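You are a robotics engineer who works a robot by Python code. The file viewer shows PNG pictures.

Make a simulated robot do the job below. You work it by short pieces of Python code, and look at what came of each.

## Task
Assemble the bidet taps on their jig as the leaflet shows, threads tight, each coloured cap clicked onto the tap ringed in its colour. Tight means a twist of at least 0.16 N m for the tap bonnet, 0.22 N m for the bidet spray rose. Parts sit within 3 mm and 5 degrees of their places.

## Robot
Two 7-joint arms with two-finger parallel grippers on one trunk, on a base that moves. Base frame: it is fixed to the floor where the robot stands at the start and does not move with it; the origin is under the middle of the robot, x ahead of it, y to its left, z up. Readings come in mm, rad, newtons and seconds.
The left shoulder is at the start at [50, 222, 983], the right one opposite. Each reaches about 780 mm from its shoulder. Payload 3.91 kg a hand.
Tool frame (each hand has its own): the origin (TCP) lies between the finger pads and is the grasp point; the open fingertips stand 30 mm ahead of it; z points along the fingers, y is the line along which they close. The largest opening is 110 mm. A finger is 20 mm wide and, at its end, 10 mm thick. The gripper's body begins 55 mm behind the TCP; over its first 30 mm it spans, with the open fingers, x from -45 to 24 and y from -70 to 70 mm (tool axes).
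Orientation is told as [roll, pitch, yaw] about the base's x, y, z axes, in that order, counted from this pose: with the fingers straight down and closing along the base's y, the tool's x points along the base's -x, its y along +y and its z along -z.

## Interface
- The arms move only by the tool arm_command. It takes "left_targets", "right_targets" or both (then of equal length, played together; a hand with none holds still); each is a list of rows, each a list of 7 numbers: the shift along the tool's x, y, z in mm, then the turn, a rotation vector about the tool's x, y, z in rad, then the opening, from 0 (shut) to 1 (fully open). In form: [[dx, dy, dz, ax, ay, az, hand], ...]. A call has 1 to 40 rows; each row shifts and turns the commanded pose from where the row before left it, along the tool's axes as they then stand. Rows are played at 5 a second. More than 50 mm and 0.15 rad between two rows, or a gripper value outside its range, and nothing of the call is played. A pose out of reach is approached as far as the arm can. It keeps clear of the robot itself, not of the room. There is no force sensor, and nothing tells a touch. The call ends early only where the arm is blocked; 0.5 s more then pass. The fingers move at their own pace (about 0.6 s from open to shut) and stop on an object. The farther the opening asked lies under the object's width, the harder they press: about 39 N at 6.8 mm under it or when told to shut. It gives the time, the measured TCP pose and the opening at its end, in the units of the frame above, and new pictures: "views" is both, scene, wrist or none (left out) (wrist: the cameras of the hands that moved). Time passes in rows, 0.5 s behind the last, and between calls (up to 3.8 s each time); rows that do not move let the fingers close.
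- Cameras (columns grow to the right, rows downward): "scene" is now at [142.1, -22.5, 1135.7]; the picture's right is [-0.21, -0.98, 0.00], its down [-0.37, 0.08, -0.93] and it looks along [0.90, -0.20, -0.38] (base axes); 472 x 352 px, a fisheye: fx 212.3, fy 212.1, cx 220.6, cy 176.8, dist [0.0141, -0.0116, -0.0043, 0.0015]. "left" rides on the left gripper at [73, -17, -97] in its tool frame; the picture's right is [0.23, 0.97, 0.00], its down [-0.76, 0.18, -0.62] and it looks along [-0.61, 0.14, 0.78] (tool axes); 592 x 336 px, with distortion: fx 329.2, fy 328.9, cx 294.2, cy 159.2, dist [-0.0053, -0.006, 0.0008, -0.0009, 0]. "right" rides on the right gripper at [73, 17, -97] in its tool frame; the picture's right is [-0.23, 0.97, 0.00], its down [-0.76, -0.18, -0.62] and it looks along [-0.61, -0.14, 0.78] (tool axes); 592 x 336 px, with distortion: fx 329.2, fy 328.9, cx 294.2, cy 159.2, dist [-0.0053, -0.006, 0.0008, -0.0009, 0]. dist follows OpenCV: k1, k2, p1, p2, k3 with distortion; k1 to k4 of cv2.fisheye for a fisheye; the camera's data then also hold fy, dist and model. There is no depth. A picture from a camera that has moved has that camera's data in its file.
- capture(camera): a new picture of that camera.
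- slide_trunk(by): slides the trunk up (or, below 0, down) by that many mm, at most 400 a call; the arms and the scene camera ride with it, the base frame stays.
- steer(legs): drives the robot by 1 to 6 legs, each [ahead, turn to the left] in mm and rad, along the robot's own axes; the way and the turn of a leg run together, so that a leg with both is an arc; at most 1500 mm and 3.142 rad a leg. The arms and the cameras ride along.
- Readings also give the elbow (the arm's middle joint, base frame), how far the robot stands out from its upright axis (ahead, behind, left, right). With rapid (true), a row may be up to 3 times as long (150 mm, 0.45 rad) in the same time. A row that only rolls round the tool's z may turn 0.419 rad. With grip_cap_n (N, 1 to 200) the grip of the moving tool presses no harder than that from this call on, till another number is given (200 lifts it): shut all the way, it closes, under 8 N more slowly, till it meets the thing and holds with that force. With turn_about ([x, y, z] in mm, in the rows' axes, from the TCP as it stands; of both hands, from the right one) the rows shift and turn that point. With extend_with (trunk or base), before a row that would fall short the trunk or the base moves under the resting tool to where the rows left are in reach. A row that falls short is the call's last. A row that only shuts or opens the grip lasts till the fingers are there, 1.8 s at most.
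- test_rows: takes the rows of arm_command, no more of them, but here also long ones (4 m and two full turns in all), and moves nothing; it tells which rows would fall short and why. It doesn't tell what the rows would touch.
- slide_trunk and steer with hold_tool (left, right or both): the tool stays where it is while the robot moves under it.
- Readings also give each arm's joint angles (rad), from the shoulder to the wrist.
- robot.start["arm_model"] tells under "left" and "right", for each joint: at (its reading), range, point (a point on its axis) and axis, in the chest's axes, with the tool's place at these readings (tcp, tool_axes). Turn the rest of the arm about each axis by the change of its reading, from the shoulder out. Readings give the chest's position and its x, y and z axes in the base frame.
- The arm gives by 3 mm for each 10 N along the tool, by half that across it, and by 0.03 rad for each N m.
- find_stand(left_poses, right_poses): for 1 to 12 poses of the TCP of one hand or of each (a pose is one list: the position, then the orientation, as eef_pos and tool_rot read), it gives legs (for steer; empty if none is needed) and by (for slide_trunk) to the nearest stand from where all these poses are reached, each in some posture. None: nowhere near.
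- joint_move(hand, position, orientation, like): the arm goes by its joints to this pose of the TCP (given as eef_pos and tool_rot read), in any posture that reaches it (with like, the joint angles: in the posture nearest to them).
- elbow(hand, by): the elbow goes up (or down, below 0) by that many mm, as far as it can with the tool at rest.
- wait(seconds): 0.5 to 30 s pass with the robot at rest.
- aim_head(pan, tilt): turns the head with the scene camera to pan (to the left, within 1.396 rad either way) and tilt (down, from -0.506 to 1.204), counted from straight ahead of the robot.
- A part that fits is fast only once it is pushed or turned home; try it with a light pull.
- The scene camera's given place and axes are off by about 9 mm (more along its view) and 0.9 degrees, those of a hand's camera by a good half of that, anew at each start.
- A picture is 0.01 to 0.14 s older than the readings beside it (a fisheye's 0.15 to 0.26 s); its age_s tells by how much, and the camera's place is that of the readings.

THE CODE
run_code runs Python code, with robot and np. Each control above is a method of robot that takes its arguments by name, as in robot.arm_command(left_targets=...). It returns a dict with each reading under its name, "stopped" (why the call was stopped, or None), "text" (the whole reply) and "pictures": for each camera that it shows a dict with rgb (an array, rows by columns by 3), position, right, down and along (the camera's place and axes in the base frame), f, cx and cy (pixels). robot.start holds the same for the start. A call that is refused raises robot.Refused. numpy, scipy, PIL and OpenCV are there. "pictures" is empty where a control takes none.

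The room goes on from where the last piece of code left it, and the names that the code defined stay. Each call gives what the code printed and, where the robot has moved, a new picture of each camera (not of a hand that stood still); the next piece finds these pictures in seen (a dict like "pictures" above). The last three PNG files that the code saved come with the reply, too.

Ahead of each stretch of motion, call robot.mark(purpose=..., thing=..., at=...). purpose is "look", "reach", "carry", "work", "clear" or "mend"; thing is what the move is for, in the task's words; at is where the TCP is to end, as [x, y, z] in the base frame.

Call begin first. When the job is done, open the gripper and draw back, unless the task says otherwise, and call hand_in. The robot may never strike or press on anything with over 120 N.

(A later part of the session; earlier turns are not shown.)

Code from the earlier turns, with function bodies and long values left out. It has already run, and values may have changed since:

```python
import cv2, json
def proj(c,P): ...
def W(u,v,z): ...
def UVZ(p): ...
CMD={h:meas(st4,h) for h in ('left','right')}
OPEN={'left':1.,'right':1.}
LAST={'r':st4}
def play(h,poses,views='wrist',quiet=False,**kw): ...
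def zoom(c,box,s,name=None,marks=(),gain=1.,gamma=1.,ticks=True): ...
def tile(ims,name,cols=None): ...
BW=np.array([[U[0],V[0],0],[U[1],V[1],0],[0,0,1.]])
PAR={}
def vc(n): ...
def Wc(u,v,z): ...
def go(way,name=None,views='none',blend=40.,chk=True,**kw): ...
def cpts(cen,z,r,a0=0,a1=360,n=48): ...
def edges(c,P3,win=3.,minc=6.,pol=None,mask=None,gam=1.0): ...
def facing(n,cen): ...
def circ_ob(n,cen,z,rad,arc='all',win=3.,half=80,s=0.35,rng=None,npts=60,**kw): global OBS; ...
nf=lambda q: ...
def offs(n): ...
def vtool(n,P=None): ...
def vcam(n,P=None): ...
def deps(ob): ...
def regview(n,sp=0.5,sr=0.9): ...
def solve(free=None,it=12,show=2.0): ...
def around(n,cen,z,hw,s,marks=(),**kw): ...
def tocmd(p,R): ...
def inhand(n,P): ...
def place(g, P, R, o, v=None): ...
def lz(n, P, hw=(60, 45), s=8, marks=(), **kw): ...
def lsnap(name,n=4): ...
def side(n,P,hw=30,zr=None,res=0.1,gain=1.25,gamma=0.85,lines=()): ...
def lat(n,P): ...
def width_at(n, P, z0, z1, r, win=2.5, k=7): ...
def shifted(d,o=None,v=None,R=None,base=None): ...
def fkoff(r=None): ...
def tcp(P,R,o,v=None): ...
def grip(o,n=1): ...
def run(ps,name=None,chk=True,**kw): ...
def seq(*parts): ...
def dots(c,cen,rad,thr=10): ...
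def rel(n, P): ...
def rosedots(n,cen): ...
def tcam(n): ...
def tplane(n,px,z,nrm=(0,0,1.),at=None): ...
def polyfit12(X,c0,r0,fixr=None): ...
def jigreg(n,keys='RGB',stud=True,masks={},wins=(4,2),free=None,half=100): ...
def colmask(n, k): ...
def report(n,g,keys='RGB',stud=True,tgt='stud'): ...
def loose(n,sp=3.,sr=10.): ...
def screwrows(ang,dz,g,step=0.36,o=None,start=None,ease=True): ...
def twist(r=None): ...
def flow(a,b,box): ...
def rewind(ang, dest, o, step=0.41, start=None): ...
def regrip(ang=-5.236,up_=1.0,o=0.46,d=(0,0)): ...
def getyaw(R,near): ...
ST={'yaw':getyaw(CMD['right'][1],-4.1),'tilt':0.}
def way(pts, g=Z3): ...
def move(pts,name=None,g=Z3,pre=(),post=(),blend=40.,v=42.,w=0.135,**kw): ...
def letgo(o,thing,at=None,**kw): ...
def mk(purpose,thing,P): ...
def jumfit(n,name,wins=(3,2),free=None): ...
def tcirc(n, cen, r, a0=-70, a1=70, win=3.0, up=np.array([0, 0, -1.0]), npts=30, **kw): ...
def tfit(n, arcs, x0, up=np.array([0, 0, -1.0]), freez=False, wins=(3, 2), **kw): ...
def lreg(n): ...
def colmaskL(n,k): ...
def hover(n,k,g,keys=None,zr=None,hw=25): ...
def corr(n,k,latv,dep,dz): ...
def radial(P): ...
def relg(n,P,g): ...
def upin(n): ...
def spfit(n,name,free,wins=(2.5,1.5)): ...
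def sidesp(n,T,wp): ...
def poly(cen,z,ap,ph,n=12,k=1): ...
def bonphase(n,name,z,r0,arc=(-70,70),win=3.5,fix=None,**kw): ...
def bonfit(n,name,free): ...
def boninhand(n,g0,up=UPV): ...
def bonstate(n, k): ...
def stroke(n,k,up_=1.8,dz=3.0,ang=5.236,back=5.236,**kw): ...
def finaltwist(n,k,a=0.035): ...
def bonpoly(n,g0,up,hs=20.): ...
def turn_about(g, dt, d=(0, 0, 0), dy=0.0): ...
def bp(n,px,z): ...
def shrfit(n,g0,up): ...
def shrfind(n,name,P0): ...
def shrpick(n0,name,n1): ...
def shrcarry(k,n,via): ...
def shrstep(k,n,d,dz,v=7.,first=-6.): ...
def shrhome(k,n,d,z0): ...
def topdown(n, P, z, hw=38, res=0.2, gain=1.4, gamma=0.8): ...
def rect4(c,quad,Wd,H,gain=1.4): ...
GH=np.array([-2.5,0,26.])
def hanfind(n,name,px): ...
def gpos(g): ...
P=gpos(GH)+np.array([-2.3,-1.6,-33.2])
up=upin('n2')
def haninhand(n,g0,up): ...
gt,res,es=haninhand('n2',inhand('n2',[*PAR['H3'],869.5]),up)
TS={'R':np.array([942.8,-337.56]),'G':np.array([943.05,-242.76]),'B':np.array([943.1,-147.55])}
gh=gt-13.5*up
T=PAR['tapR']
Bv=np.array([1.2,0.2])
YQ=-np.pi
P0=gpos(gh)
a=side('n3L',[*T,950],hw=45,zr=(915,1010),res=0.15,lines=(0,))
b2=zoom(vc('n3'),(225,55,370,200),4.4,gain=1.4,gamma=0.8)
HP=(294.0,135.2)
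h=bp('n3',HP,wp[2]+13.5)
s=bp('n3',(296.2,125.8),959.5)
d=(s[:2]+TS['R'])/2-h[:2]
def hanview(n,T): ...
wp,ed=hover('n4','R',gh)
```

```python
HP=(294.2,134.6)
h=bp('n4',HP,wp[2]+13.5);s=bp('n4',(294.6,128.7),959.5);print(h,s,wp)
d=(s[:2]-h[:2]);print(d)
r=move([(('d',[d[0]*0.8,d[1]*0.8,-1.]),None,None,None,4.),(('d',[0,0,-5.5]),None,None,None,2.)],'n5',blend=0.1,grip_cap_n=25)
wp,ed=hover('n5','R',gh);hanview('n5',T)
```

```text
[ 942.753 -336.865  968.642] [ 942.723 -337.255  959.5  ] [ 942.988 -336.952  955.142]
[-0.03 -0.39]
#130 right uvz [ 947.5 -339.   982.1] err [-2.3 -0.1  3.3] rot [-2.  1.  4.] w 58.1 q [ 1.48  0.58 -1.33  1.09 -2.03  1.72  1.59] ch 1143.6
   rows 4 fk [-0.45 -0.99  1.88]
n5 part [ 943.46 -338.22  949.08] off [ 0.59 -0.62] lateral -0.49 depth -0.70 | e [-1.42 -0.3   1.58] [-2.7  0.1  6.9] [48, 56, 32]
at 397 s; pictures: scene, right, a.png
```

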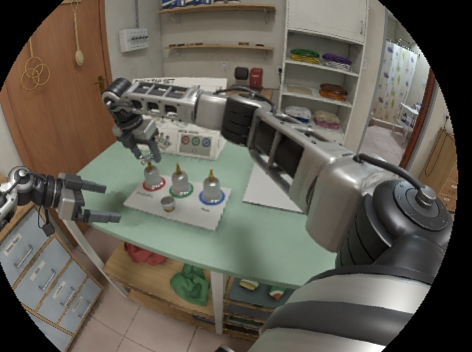

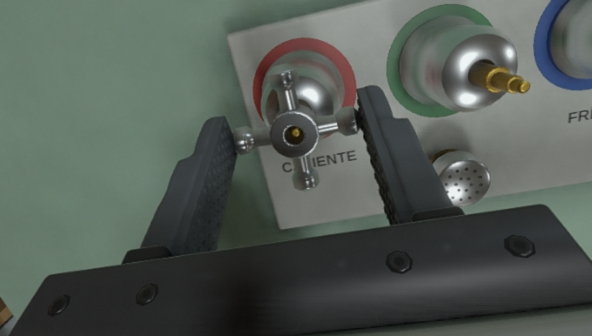

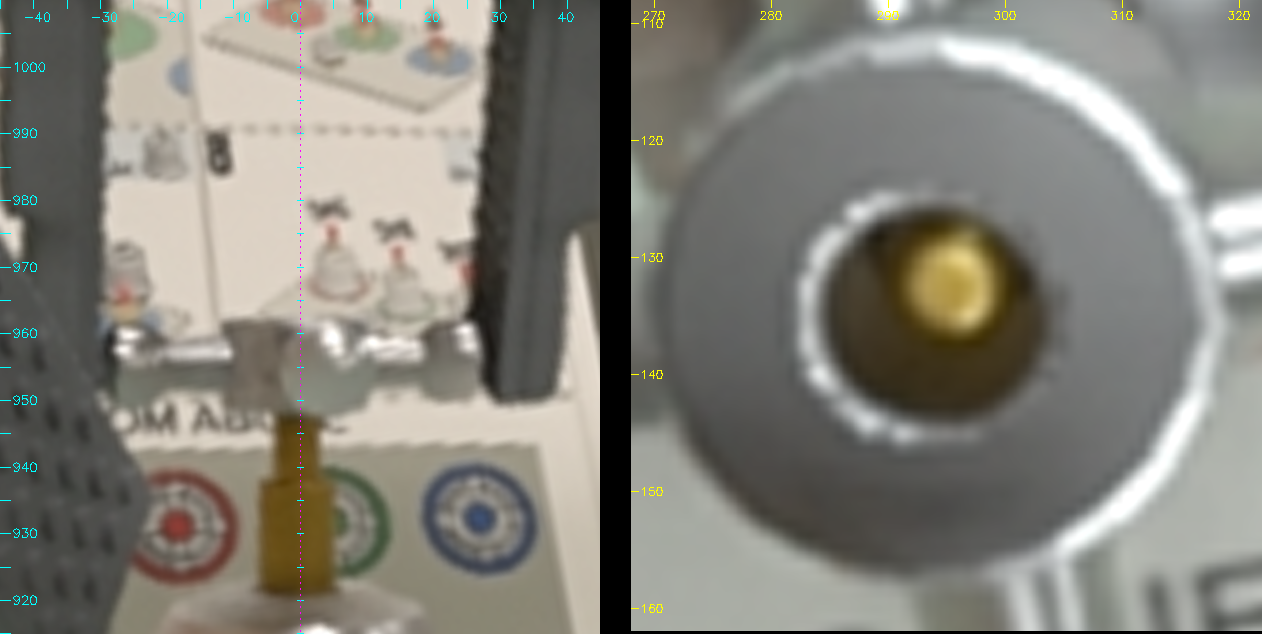

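```python
def sq(n,T,z,res=0.1):
    im=topdown(n,T,z,hw=34,res=res);k=int(round(34/res));im[k,::4]=(255,0,255);im[::4,k]=(255,0,255)
    for s in (-6.2,6.2):
        j=int(round((34+s)/res));im[j,::8]=(0,255,255);im[::8,j]=(0,255,255)
    return im
tile([sq('n5',wp[:2],wp[2]+6.75),sq('n4',[942.99,-336.95],955.14+6.75)],'/tmp/a.png')
```

```text
at 397 s; pictures: a.png
```

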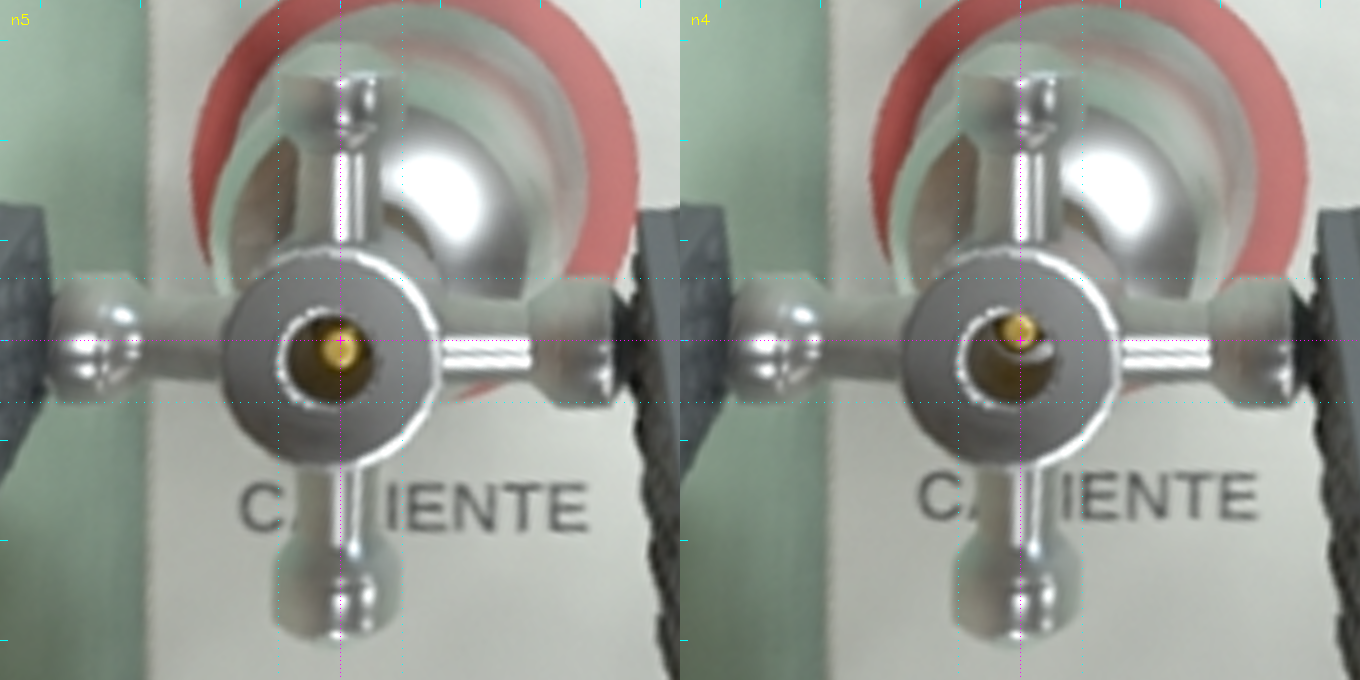

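```python
mk('work','cross handle',[T[0]+7,T[1],963])
r=move([(('d',[-0.3,0.5,-9.]),None,None,None,4.5),(('d',[0,0,-6.5]),None,None,None,2.5)],'n6',blend=0.1,grip_cap_n=30)
wp,ed=hover('n6','R',gh);hanview('n6',T)
```

```text
#131 right uvz [ 948.2 -338.4  969.7] err [-1.3  0.   6.4] rot [0. 6. 7.] w 58.1 q [ 1.46  0.59 -1.34  1.1  -2.04  1.7   1.6 ] ch 1143.6
   rows 5 fk [-2.6   1.64  6.36]
n6 part [ 943.1  -337.34  938.5 ] off [0.23 0.26] lateral 0.30 depth -0.17 | e [-1.37  0.13  6.49] [-2.2  3.3  9.1] [46, 56, 29]
at 398 s; pictures: scene, right, a.png
```

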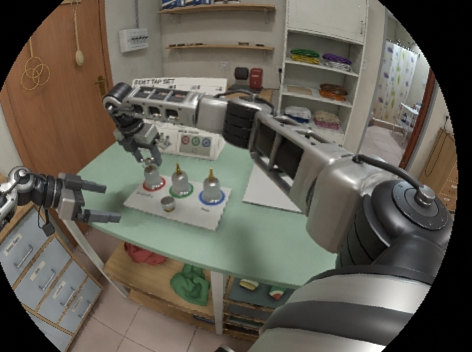

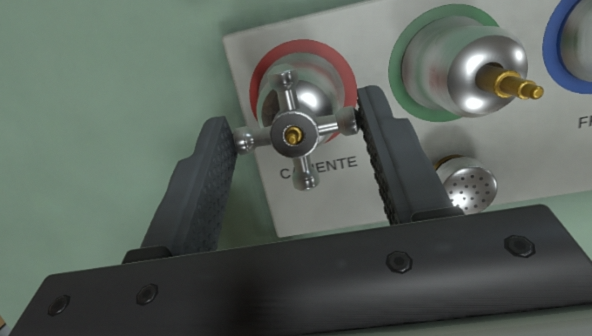

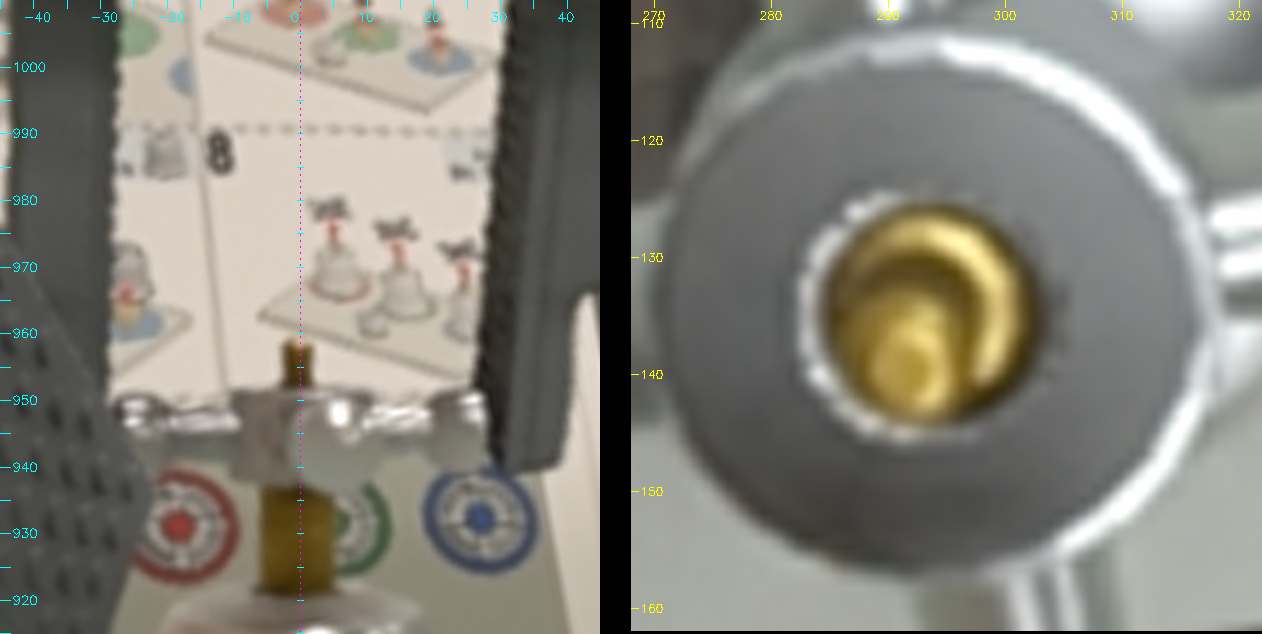

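```python
r=move([(('d',[0,0,8.]),None,None,None,4.)],'n7',blend=0.1,grip_cap_n=30)
wp,ed=hover('n7','R',gh)
tile([side(n,[*T,950],hw=40,zr=(915,975),res=0.13,lines=(0,)) for n in ('n6L','n7L')],'/tmp/a.png')
```

```text
#132 right uvz [ 947.2 -338.2  972.9] err [-2.3  0.2  1.6] rot [-4.  4.  5.] w 58.1 q [ 1.47  0.59 -1.33  1.1  -2.03  1.71  1.6 ] ch 1143.3
   rows 3 fk [-2.22  0.84  1.51]
n7 part [ 942.52 -337.37  940.36] off [-0.35  0.22] lateral 0.15 depth 0.39 | e [-1.99  0.03  0.35] [-3.7  2.1  7.8] [47, 61, 30]
at 399 s; pictures: scene, a.png
```

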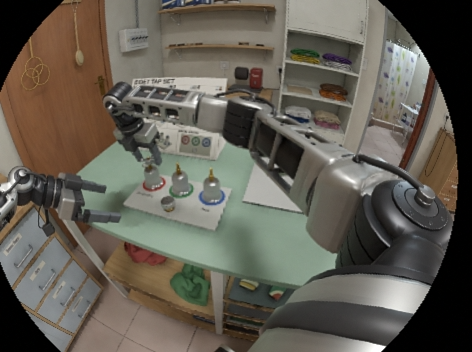

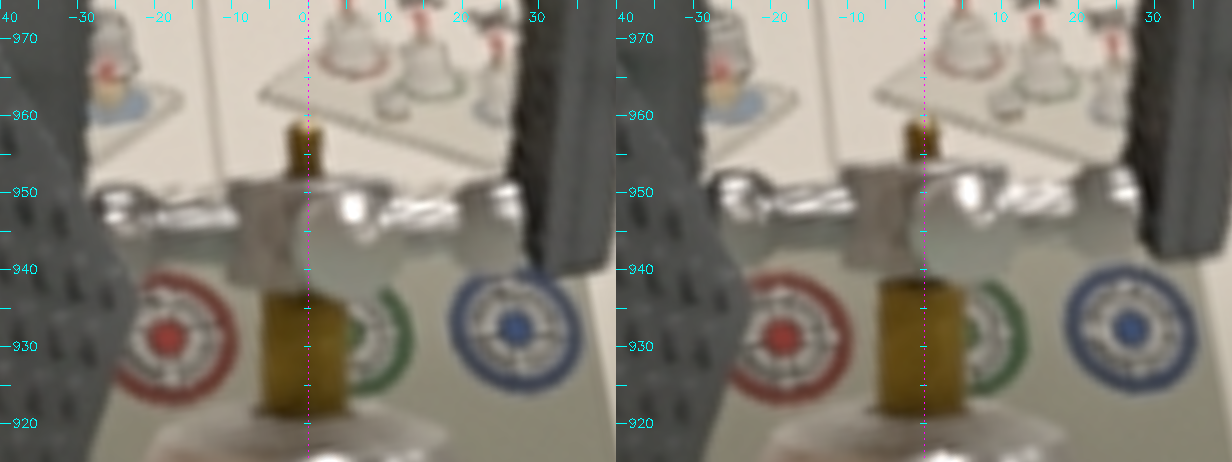

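```python
r=move([(('d',[0,0,-10.5]),None,None,None,4.)],'n8',blend=0.1,grip_cap_n=39)
wp,ed=hover('n8','R',gh)
tile([side(n,[*T,950],hw=40,zr=(915,975),res=0.13,lines=(0,)) for n in ('n6L','n8L')],'/tmp/a.png')
```

```text
#133 right uvz [ 945.8 -337.8  969.6] err [-3.7  0.6  8.8] rot [ 6. 11.  8.] w 57.8 q [ 1.46  0.6  -1.34  1.11 -2.04  1.7   1.61] ch 1143.3
   rows 3 fk [-1.59  0.98  8.58]
n8 part [ 942.4  -337.3   938.17] off [-0.47  0.29] lateral 0.19 depth 0.52 | e [-2.02  0.26  8.65] [ 0.3  4.6 10.8] [48, 58, 29]
at 400 s; pictures: scene, a.png
```

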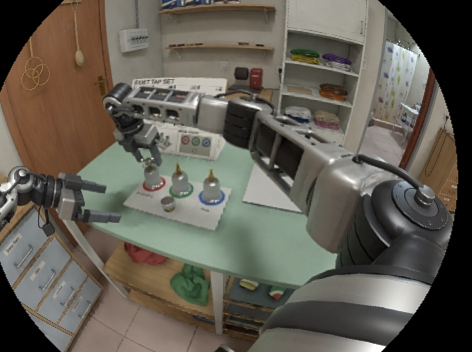

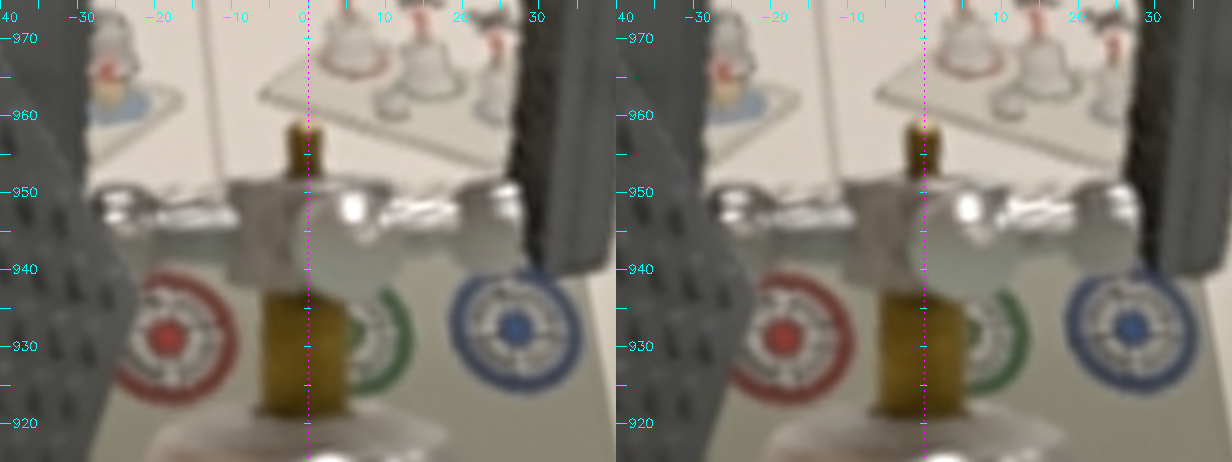

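```python
def hanrelease(T,up_):
    mk('clear','cross handle',[T[0]+7,T[1],1015])
    p,R=CMD['right'];pu=p+np.array([0,0,up_]);play('right',[(pu,R,0.0),(pu,R,0.0),(pu,R,0.64)],views='none',quiet=True)
hanrelease(T,6.5)
S=PAR['han2'][:2]
mk('reach','cross handle',[S[0]+8,S[1]-2,920])
r=move([([T[0]+1,T[1],992],None,None,0.66),([880,-120,992],None,None,0.68),([S[0]+12,S[1]-22,945],-2.94,-0.3,0.68),([S[0],S[1]-1,896],-2.92,-0.3,0.68)],'n9',g=GH,blend=20.)
regview('n9',1.5,3.)
es=hanfind('n9','H2',proj(vc('n9'),W(S[0]-1.5,S[1]-1,870.9)))
def arms(n,P,z,yaw):
    # top-down picture turned so that the closing line is level
    im=topdown(n,P,z,hw=36,res=0.1);M=cv2.getRotationMatrix2D((360,360),-np.degrees(yaw+np.pi),1.);im=cv2.warpAffine(im,M,(720,720))
    im[360,::4]=(255,0,255);im[::4,360]=(255,0,255)
    for s in (-64,64): im[360+s,::8]=(0,255,255);im[::8,360+s]=(0,255,255)
    return im
tile([zoom(vc('n9'),(220,30,380,190),4.5,gain=1.2,marks=es),arms('n9',PAR['H2'],864.15,ST['yaw'])],'/tmp/a.png')
```

```text
#135 right uvz [781.5  98.  923.1] err [-0.7  2.1  1.8] rot [-3. -2.  8.] w 74.0 q [ 1.35  1.94 -1.57  1.71 -1.73  1.13  0.76] ch 1144.8
   rows 15 fk [-0.61  1.08  2.05]
H2 [774.41  95.21] [4.61] 60
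at 404 s; pictures: scene, right, a.png
```

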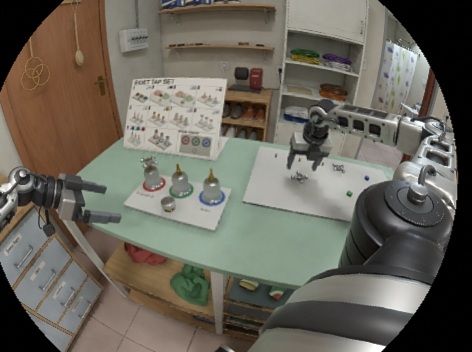

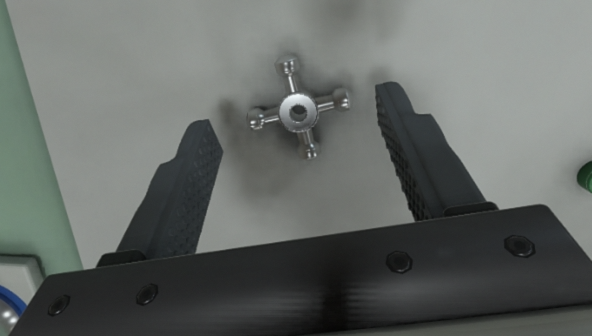

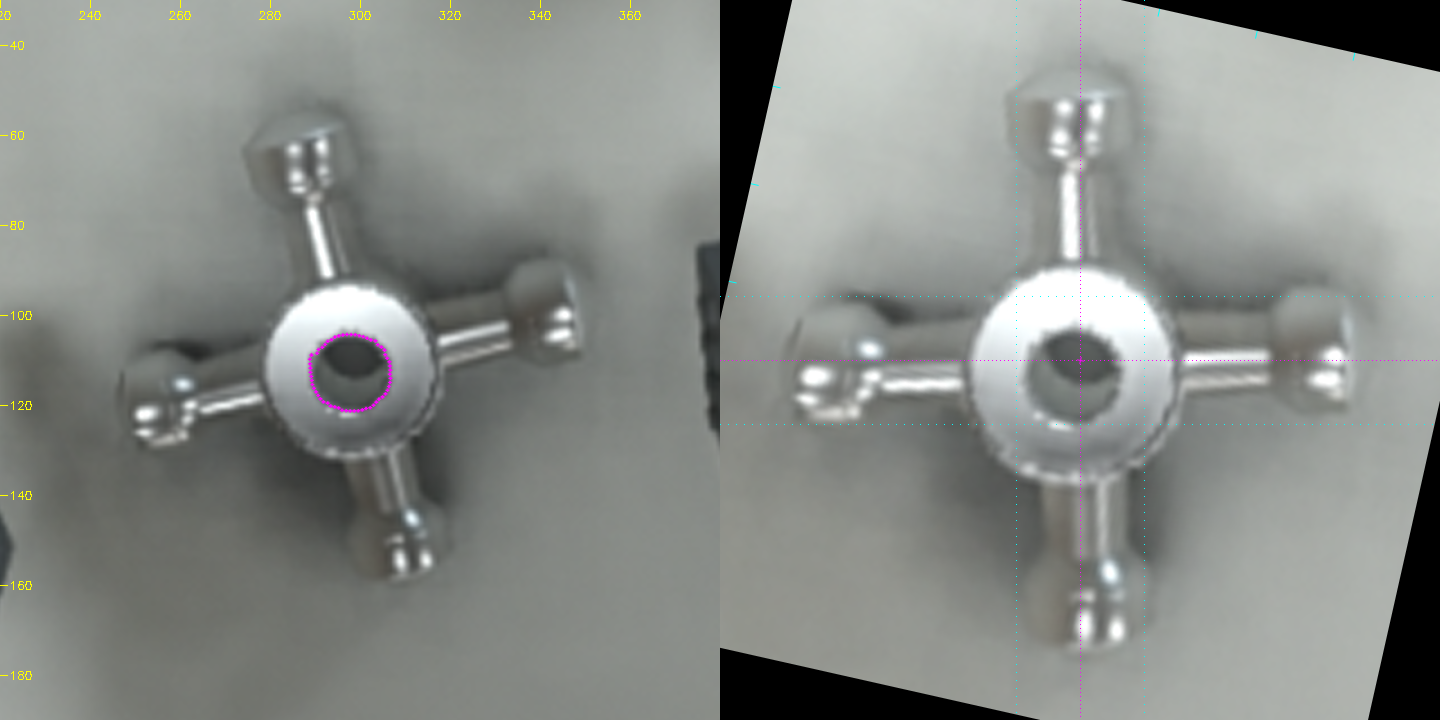

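```python
def hanpick(n0,name,n1,yaw,zc=862.6,back=(0.3,0.3),G=GH):
    d=relg(n0,[PAR[name][0]+back[0],PAR[name][1]+back[1],zc],G);P=gpos(G)+d;print(d)
    mk('reach','cross handle',P+[7,2,25])
    r=move([(P,yaw,None,0.62,18.)],n1,g=G,post=(0.0,),grip_cap_n=25)
    regview(n1,1.5,3.);up=upin(n1)
    gt,res,es=haninhand(n1,inhand(n1,[*PAR[name],869.5]),up);print('in hand',gt.round(2),res,len(es[0]),r['right_width'])
    return gt-13.5*up,res,es
def hancarry(k,n,via):
    T=PAR['tap'+k];Bv=np.array([1.3,0.1])
    mk('carry','cross handle',[T[0]+8,T[1],995]);P0=gpos(gh)
    r=move([([P0[0]+4,P0[1]-4,915],None,None,None)]+via+[([*(TS[k]+Bv),992],YQ,None,None),([*(TS[k]+Bv),964],None,None,None,14.)],n,g=gh,blend=16.,grip_cap_n=25)
    wp,ed=hover(n,k,gh);hanview(n,T);return wp
gh,res,es=hanpick('n9','H2','n10',-2.89)
zoom(vc('n10'),(200,40,400,200),4,'/tmp/b.png',gain=1.2,marks=es)
if res<0.15 and len(es[0])>15 and 56<LAST['r']['right_width']<60:
    T=PAR['tapG'];wp=hancarry('G','n11',[([890,-100,990],-3.05,None,None)])
```

```text
[ -1.318   0.404 -33.4  ]
#136 right uvz [780.9  97.1 889.2] err [-0.9  0.9  1.6] rot [2. 0. 1.] w 58.3 q [ 1.32  1.92 -1.65  1.68 -1.73  1.02  0.74] ch 1141.0
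   rows 4 fk [-1.27  0.58  2.43]
in hand [-0.6   0.11 19.06] 0.106 30 58.3
#137 right uvz [ 945.6 -245.6  996.5] err [-4.  -2.   1.2] rot [3. 2. 3.] w 58.2 q [ 1.45  0.92 -1.28  1.58 -1.95  1.82  1.72] ch 1143.9
   rows 14 fk [-2.23 -0.81  2.37]
n11 part [ 941.58 -244.86  965.49] off [-1.76 -2.05] lateral -2.64 depth 0.59 | e [-2.74 -2.16  1.48] [0.3 0.9 6.2] [44, 52, 61]
at 409 s; pictures: scene, right, b.png, a.png
```

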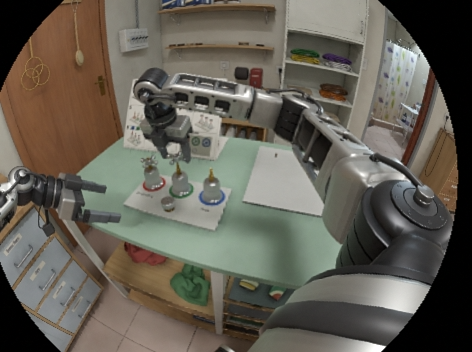

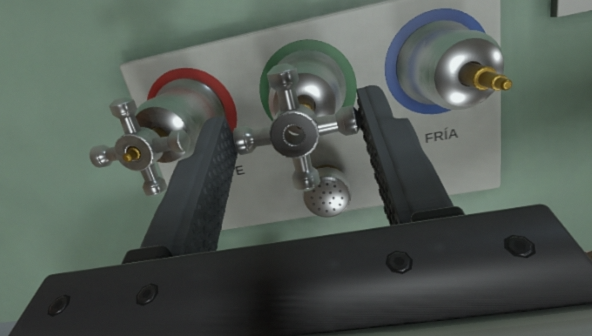

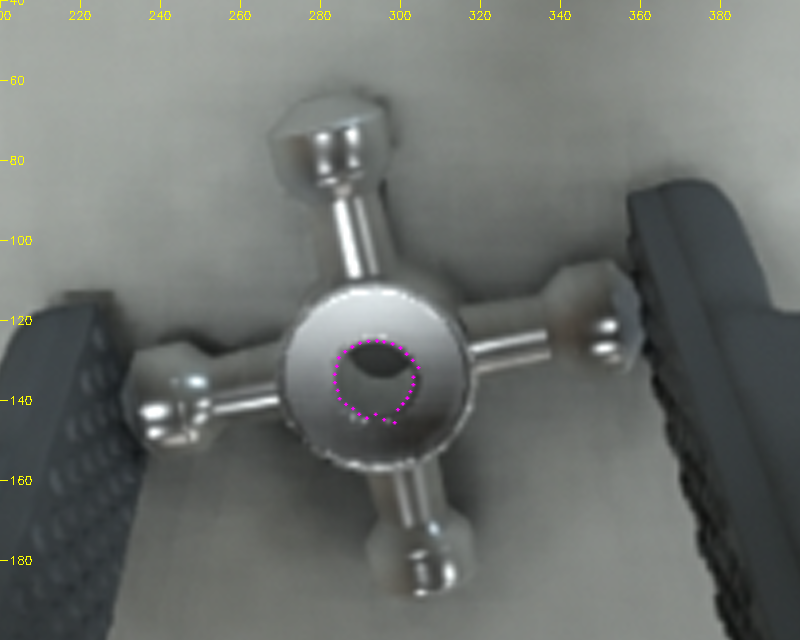

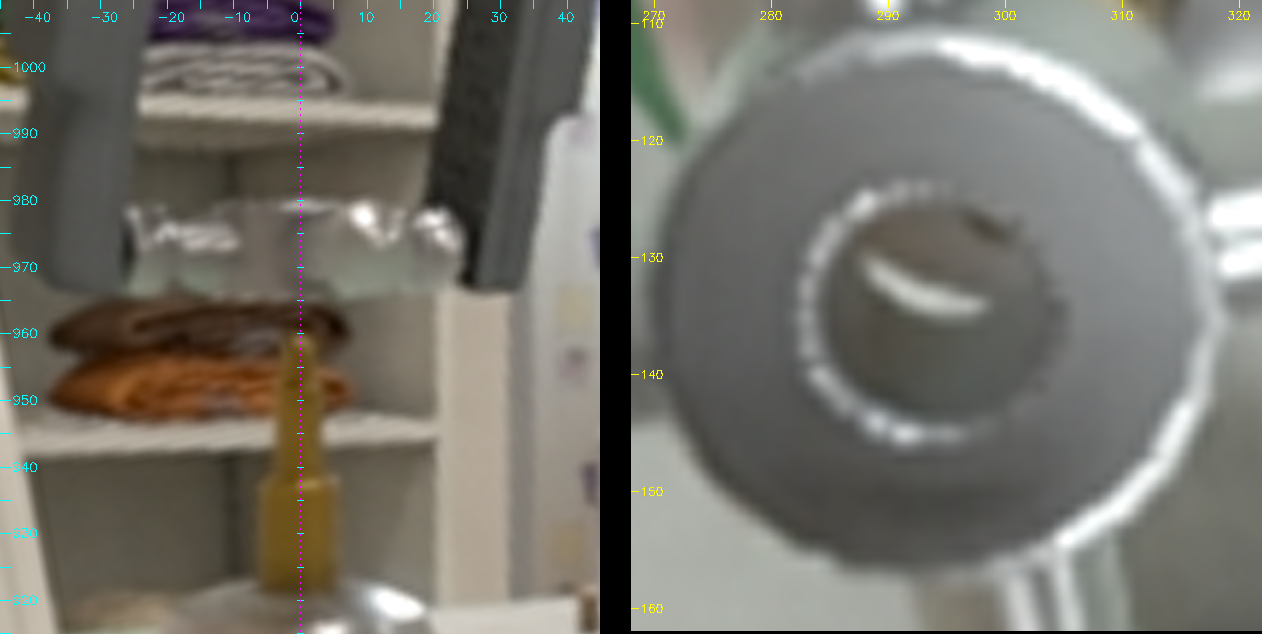

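```python
HP=(294.1,134.4)
h=bp('n11',HP,wp[2]+13.5);d=TS['G']-h[:2];print(d)
tile([sq('n11',wp[:2],wp[2]+6.75),sq('n11',TS['R'],945.)],'/tmp/b.png')
r=move([(('d',[d[0],d[1],-3.5]),None,None,None,4.5),(('d',[0,0,-7.]),None,None,None,3.5)],'n12',blend=0.1,grip_cap_n=25)
wp,ed=hover('n12','G',gh);hanview('n12',T)
```

```text
[1.646 1.914]
#138 right uvz [ 948.1 -243.1  986. ] err [-3.1 -1.5  1.2] rot [3. 2. 3.] w 58.2 q [ 1.43  0.93 -1.29  1.6  -1.96  1.8   1.74] ch 1143.9
   rows 3 fk [-1.81 -0.23  2.02]
n12 part [ 943.8  -241.73  954.92] off [0.45 1.07] lateral 1.16 depth 0.10 | e [-2.15 -0.94  1.42] [0.2 0.9 6.3] [39, 50, 58]
at 410 s; pictures: scene, right, b.png, a.png
```

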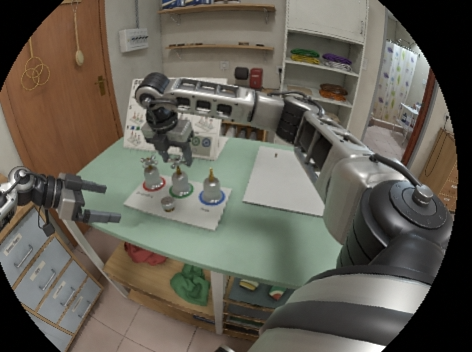

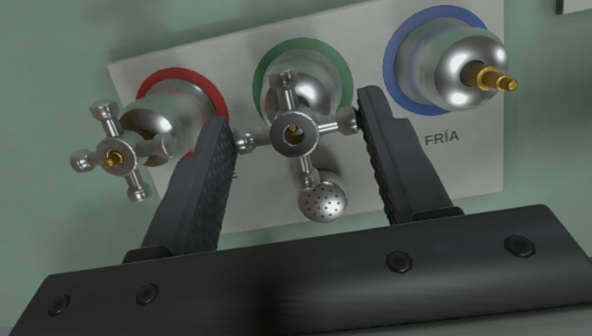

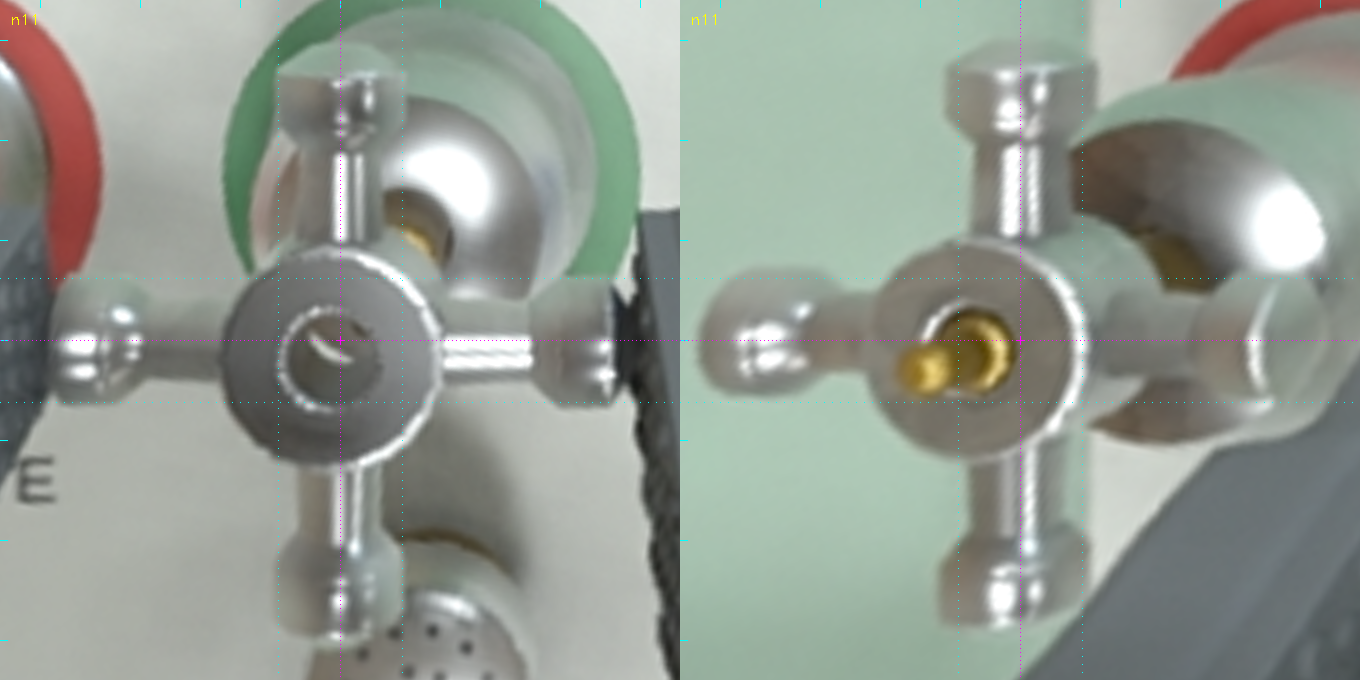

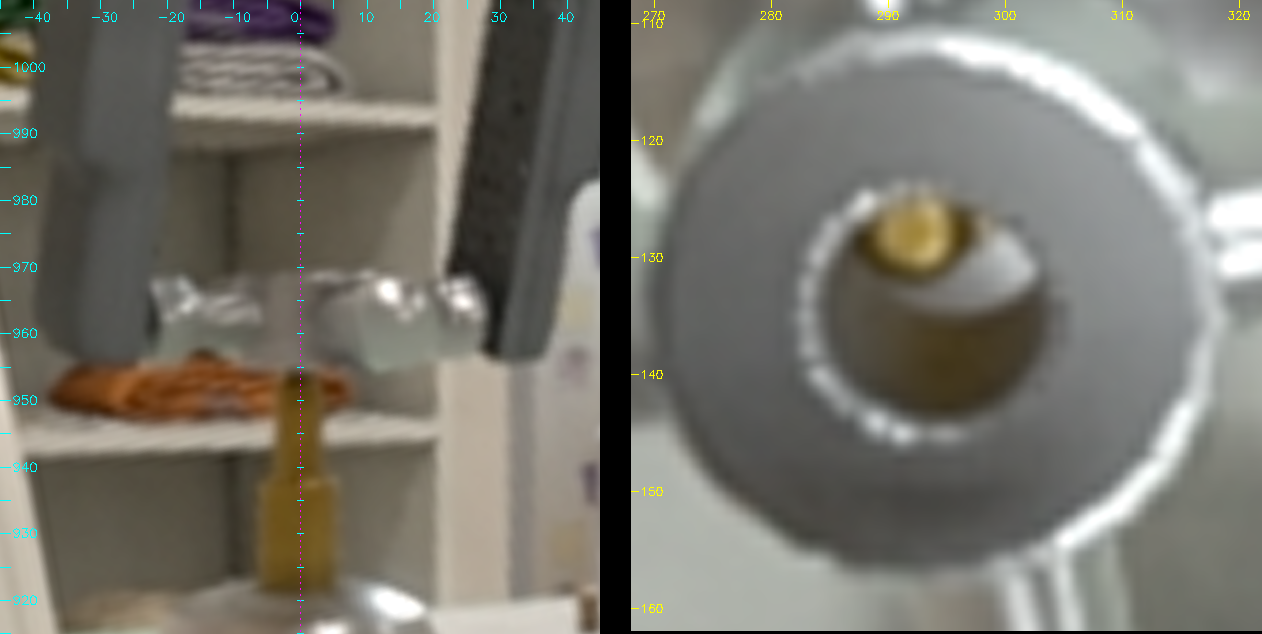

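```python
h=bp('n12',HP,wp[2]+13.5);s=bp('n12',(292.3,128.1),959.5);d=(s[:2]-h[:2]);print(h,s,d)
r=move([(('d',[d[0]*0.7,d[1]*0.6,-1.]),None,None,None,4.),(('d',[0,0,-5.5]),None,None,None,2.)],'n13',blend=0.1,grip_cap_n=25)
wp,ed=hover('n13','G',gh);hanview('n13',T)
```

```text
[ 943.619 -241.551  968.425] [ 943.133 -242.903  959.5  ] [-0.487 -1.352]
#139 right uvz [ 948.5 -242.9  984.2] err [-2.4 -0.4  5.9] rot [11.  8.  5.] w 58.2 q [ 1.42  0.93 -1.29  1.6  -1.96  1.79  1.74] ch 1144.2
   rows 4 fk [-1.83 -1.08  6.76]
n13 part [ 943.93 -242.92  952.44] off [ 0.58 -0.12] lateral 0.17 depth -0.57 | e [-1.56 -1.18  5.42] [4.1 4.5 7.7] [39, 48, 57]
at 412 s; pictures: scene, a.png
```

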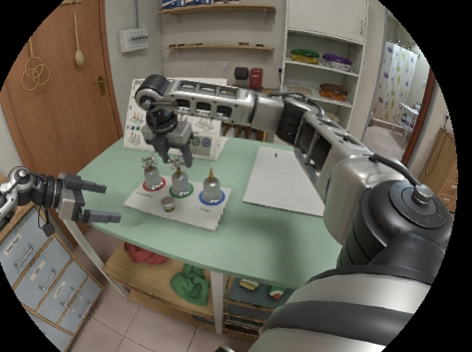

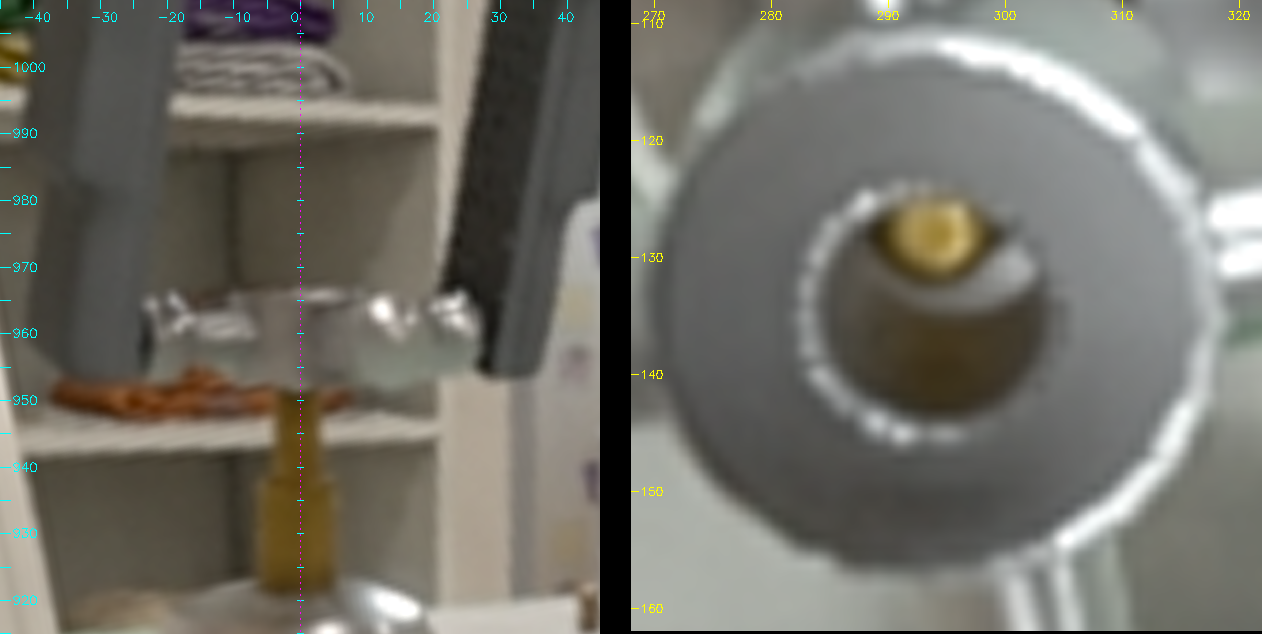

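```python
h=bp('n13',HP,wp[2]+13.5);s=bp('n13',(294.0,128.1),959.5);d=(s[:2]-h[:2]);print(h,s,d)
mk('mend','cross handle',[950,-243.5,979])
r=move([(('d',[d[0]*0.5,d[1]*0.5,3.6]),None,None,None,4.),(('d',[d[0]*0.5,d[1]*0.5,0.]),None,None,None,4.),(('d',[0,0,-3.6]),None,None,None,1.8)],'n14',blend=0.05,grip_cap_n=25)
wp,ed=hover('n14','G',gh);hanview('n14',T)
```

```text
[ 943.797 -242.683  965.945] [ 942.765 -242.973  959.5  ] [-1.032 -0.291]
#140 right uvz [ 948.9 -243.5  984.8] err [-1.  -0.8  6.5] rot [3. 5. 5.] w 58.2 q [ 1.42  0.93 -1.29  1.6  -1.96  1.79  1.74] ch 1144.1
   rows 4 fk [-2.04 -0.35  6.45]
n14 part [ 943.5  -242.67  952.46] off [0.15 0.13] lateral 0.19 depth -0.07 | e [-1.02 -0.75  5.45] [0.6 2.9 7.2] [39, 48, 61]
at 412 s; pictures: scene, a.png
```

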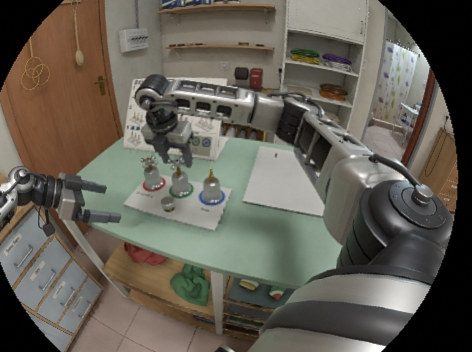

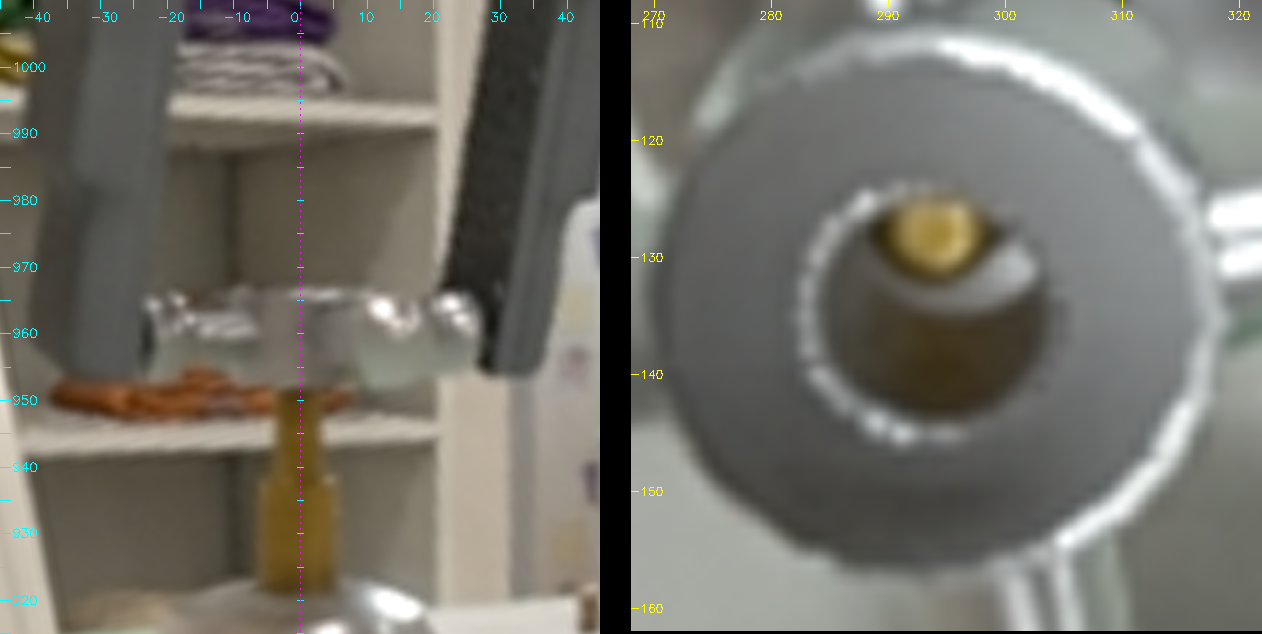

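```python
r=move([(('d',[0,0,5.2]),None,None,None,6.),(('d',[-0.8,-0.1,0.8]),None,None,None,4.)],'n15',blend=0.05,grip_cap_n=25)
wp,ed=hover('n15','G',gh);hanview('n15',T)
```

```text
#141 right uvz [ 948.  -244.   986.2] err [-1.1 -1.2  1.9] rot [3. 4. 2.] w 58.2 q [ 1.42  0.93 -1.29  1.59 -1.96  1.8   1.73] ch 1143.0
   rows 2 fk [-1.14  0.13  1.03]
n15 part [ 942.26 -241.9   954.02] off [-1.09  0.9 ] lateral 0.29 depth 1.38 | e [-1.48  0.09  1.01] [-0.   2.2  6.2] [38, 48, 56]
at 413 s; pictures: scene, a.png
```

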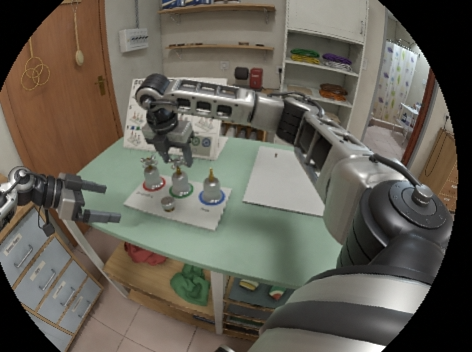

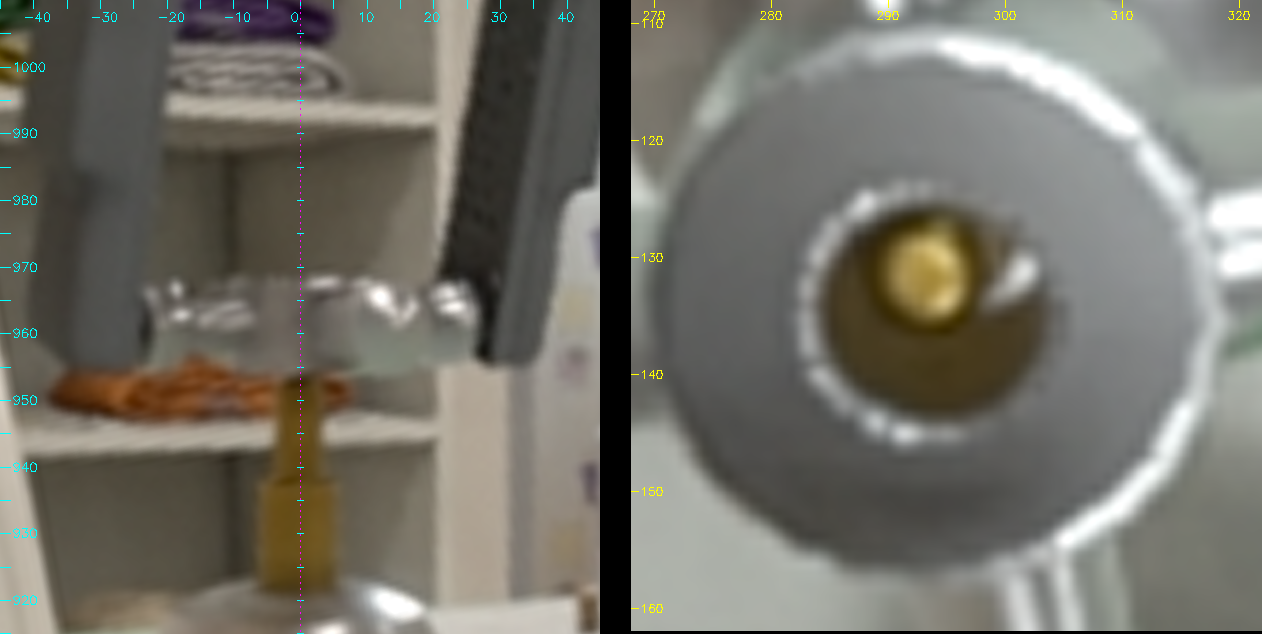

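```python
h=bp('n15',HP,wp[2]+13.5);s=bp('n15',(293.4,131.4),959.5);d=(s[:2]-h[:2]);print(h,s,d)
r=move([(('d',[0.0,-0.15,-4.5]),None,None,None,1.5)],'n16',blend=0.05,grip_cap_n=25)
wp,ed=hover('n16','G',gh);hanview('n16',T)
```

```text
[ 942.097 -241.723  967.52 ] [ 942.981 -242.802  959.5  ] [ 0.885 -1.078]
#142 right uvz [ 947.3 -242.4  983.7] err [-1.7  0.6  3.9] rot [4. 5. 6.] w 58.2 q [ 1.43  0.93 -1.31  1.59 -1.96  1.78  1.74] ch 1145.8
   rows 4 fk [-2.17  0.2   4.65]
n16 part [ 942.39 -242.52  952.56] off [-0.96  0.28] lateral -0.20 depth 0.98 | e [-1.33 -0.33  4.04] [1.2 2.9 7.4] [38, 48, 61]
at 414 s; pictures: scene, a.png
```

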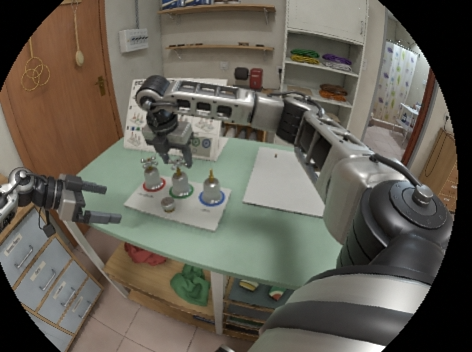

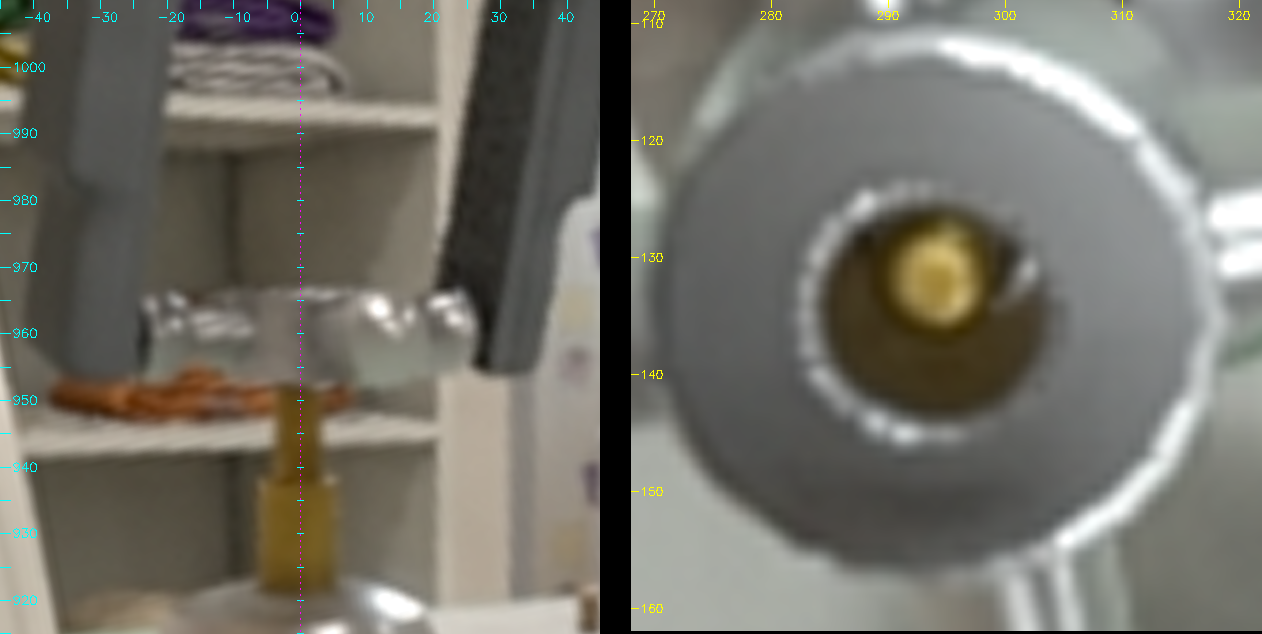

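```python
h=bp('n16',HP,wp[2]+13.5);s=bp('n16',(294.1,131.7),959.5);d=(s[:2]-h[:2]);print(h,s,d)
def drows(steps,o=None):
    p,R=CMD['right'];out=[];o=OPEN['right'] if o is None else o
    for st in steps: p=p+BW@np.array(st,float);out.append((p,R,o))
    return out
e=d/np.linalg.norm(d)
r=run(drows([[*(0.3*e),1.5],[*(0.45*e),0],[*(0.45*e),0],[*(0.3*e),0],[0,0,-1.5]]),'n17',grip_cap_n=25);print(fkoff())
wp,ed=hover('n17','G',gh);hanview('n17',T)
```

```text
[ 942.237 -242.321  966.056] [ 942.904 -242.933  959.5  ] [ 0.667 -0.612]
#143 right uvz [ 947.6 -242.5  983.6] err [-2.6  1.6  3.8] rot [4. 5. 6.] w 58.2 q [ 1.43  0.93 -1.31  1.59 -1.96  1.78  1.74] ch 1145.8
[-3.3   1.4   4.66]
n17 part [ 942.6  -242.52  952.55] off [-0.74  0.28] lateral -0.10 depth 0.79 | e [-2.22  0.68  4.03] [1.1 3.  7.4] [39, 47, 61]
at 415 s; pictures: scene, a.png
```

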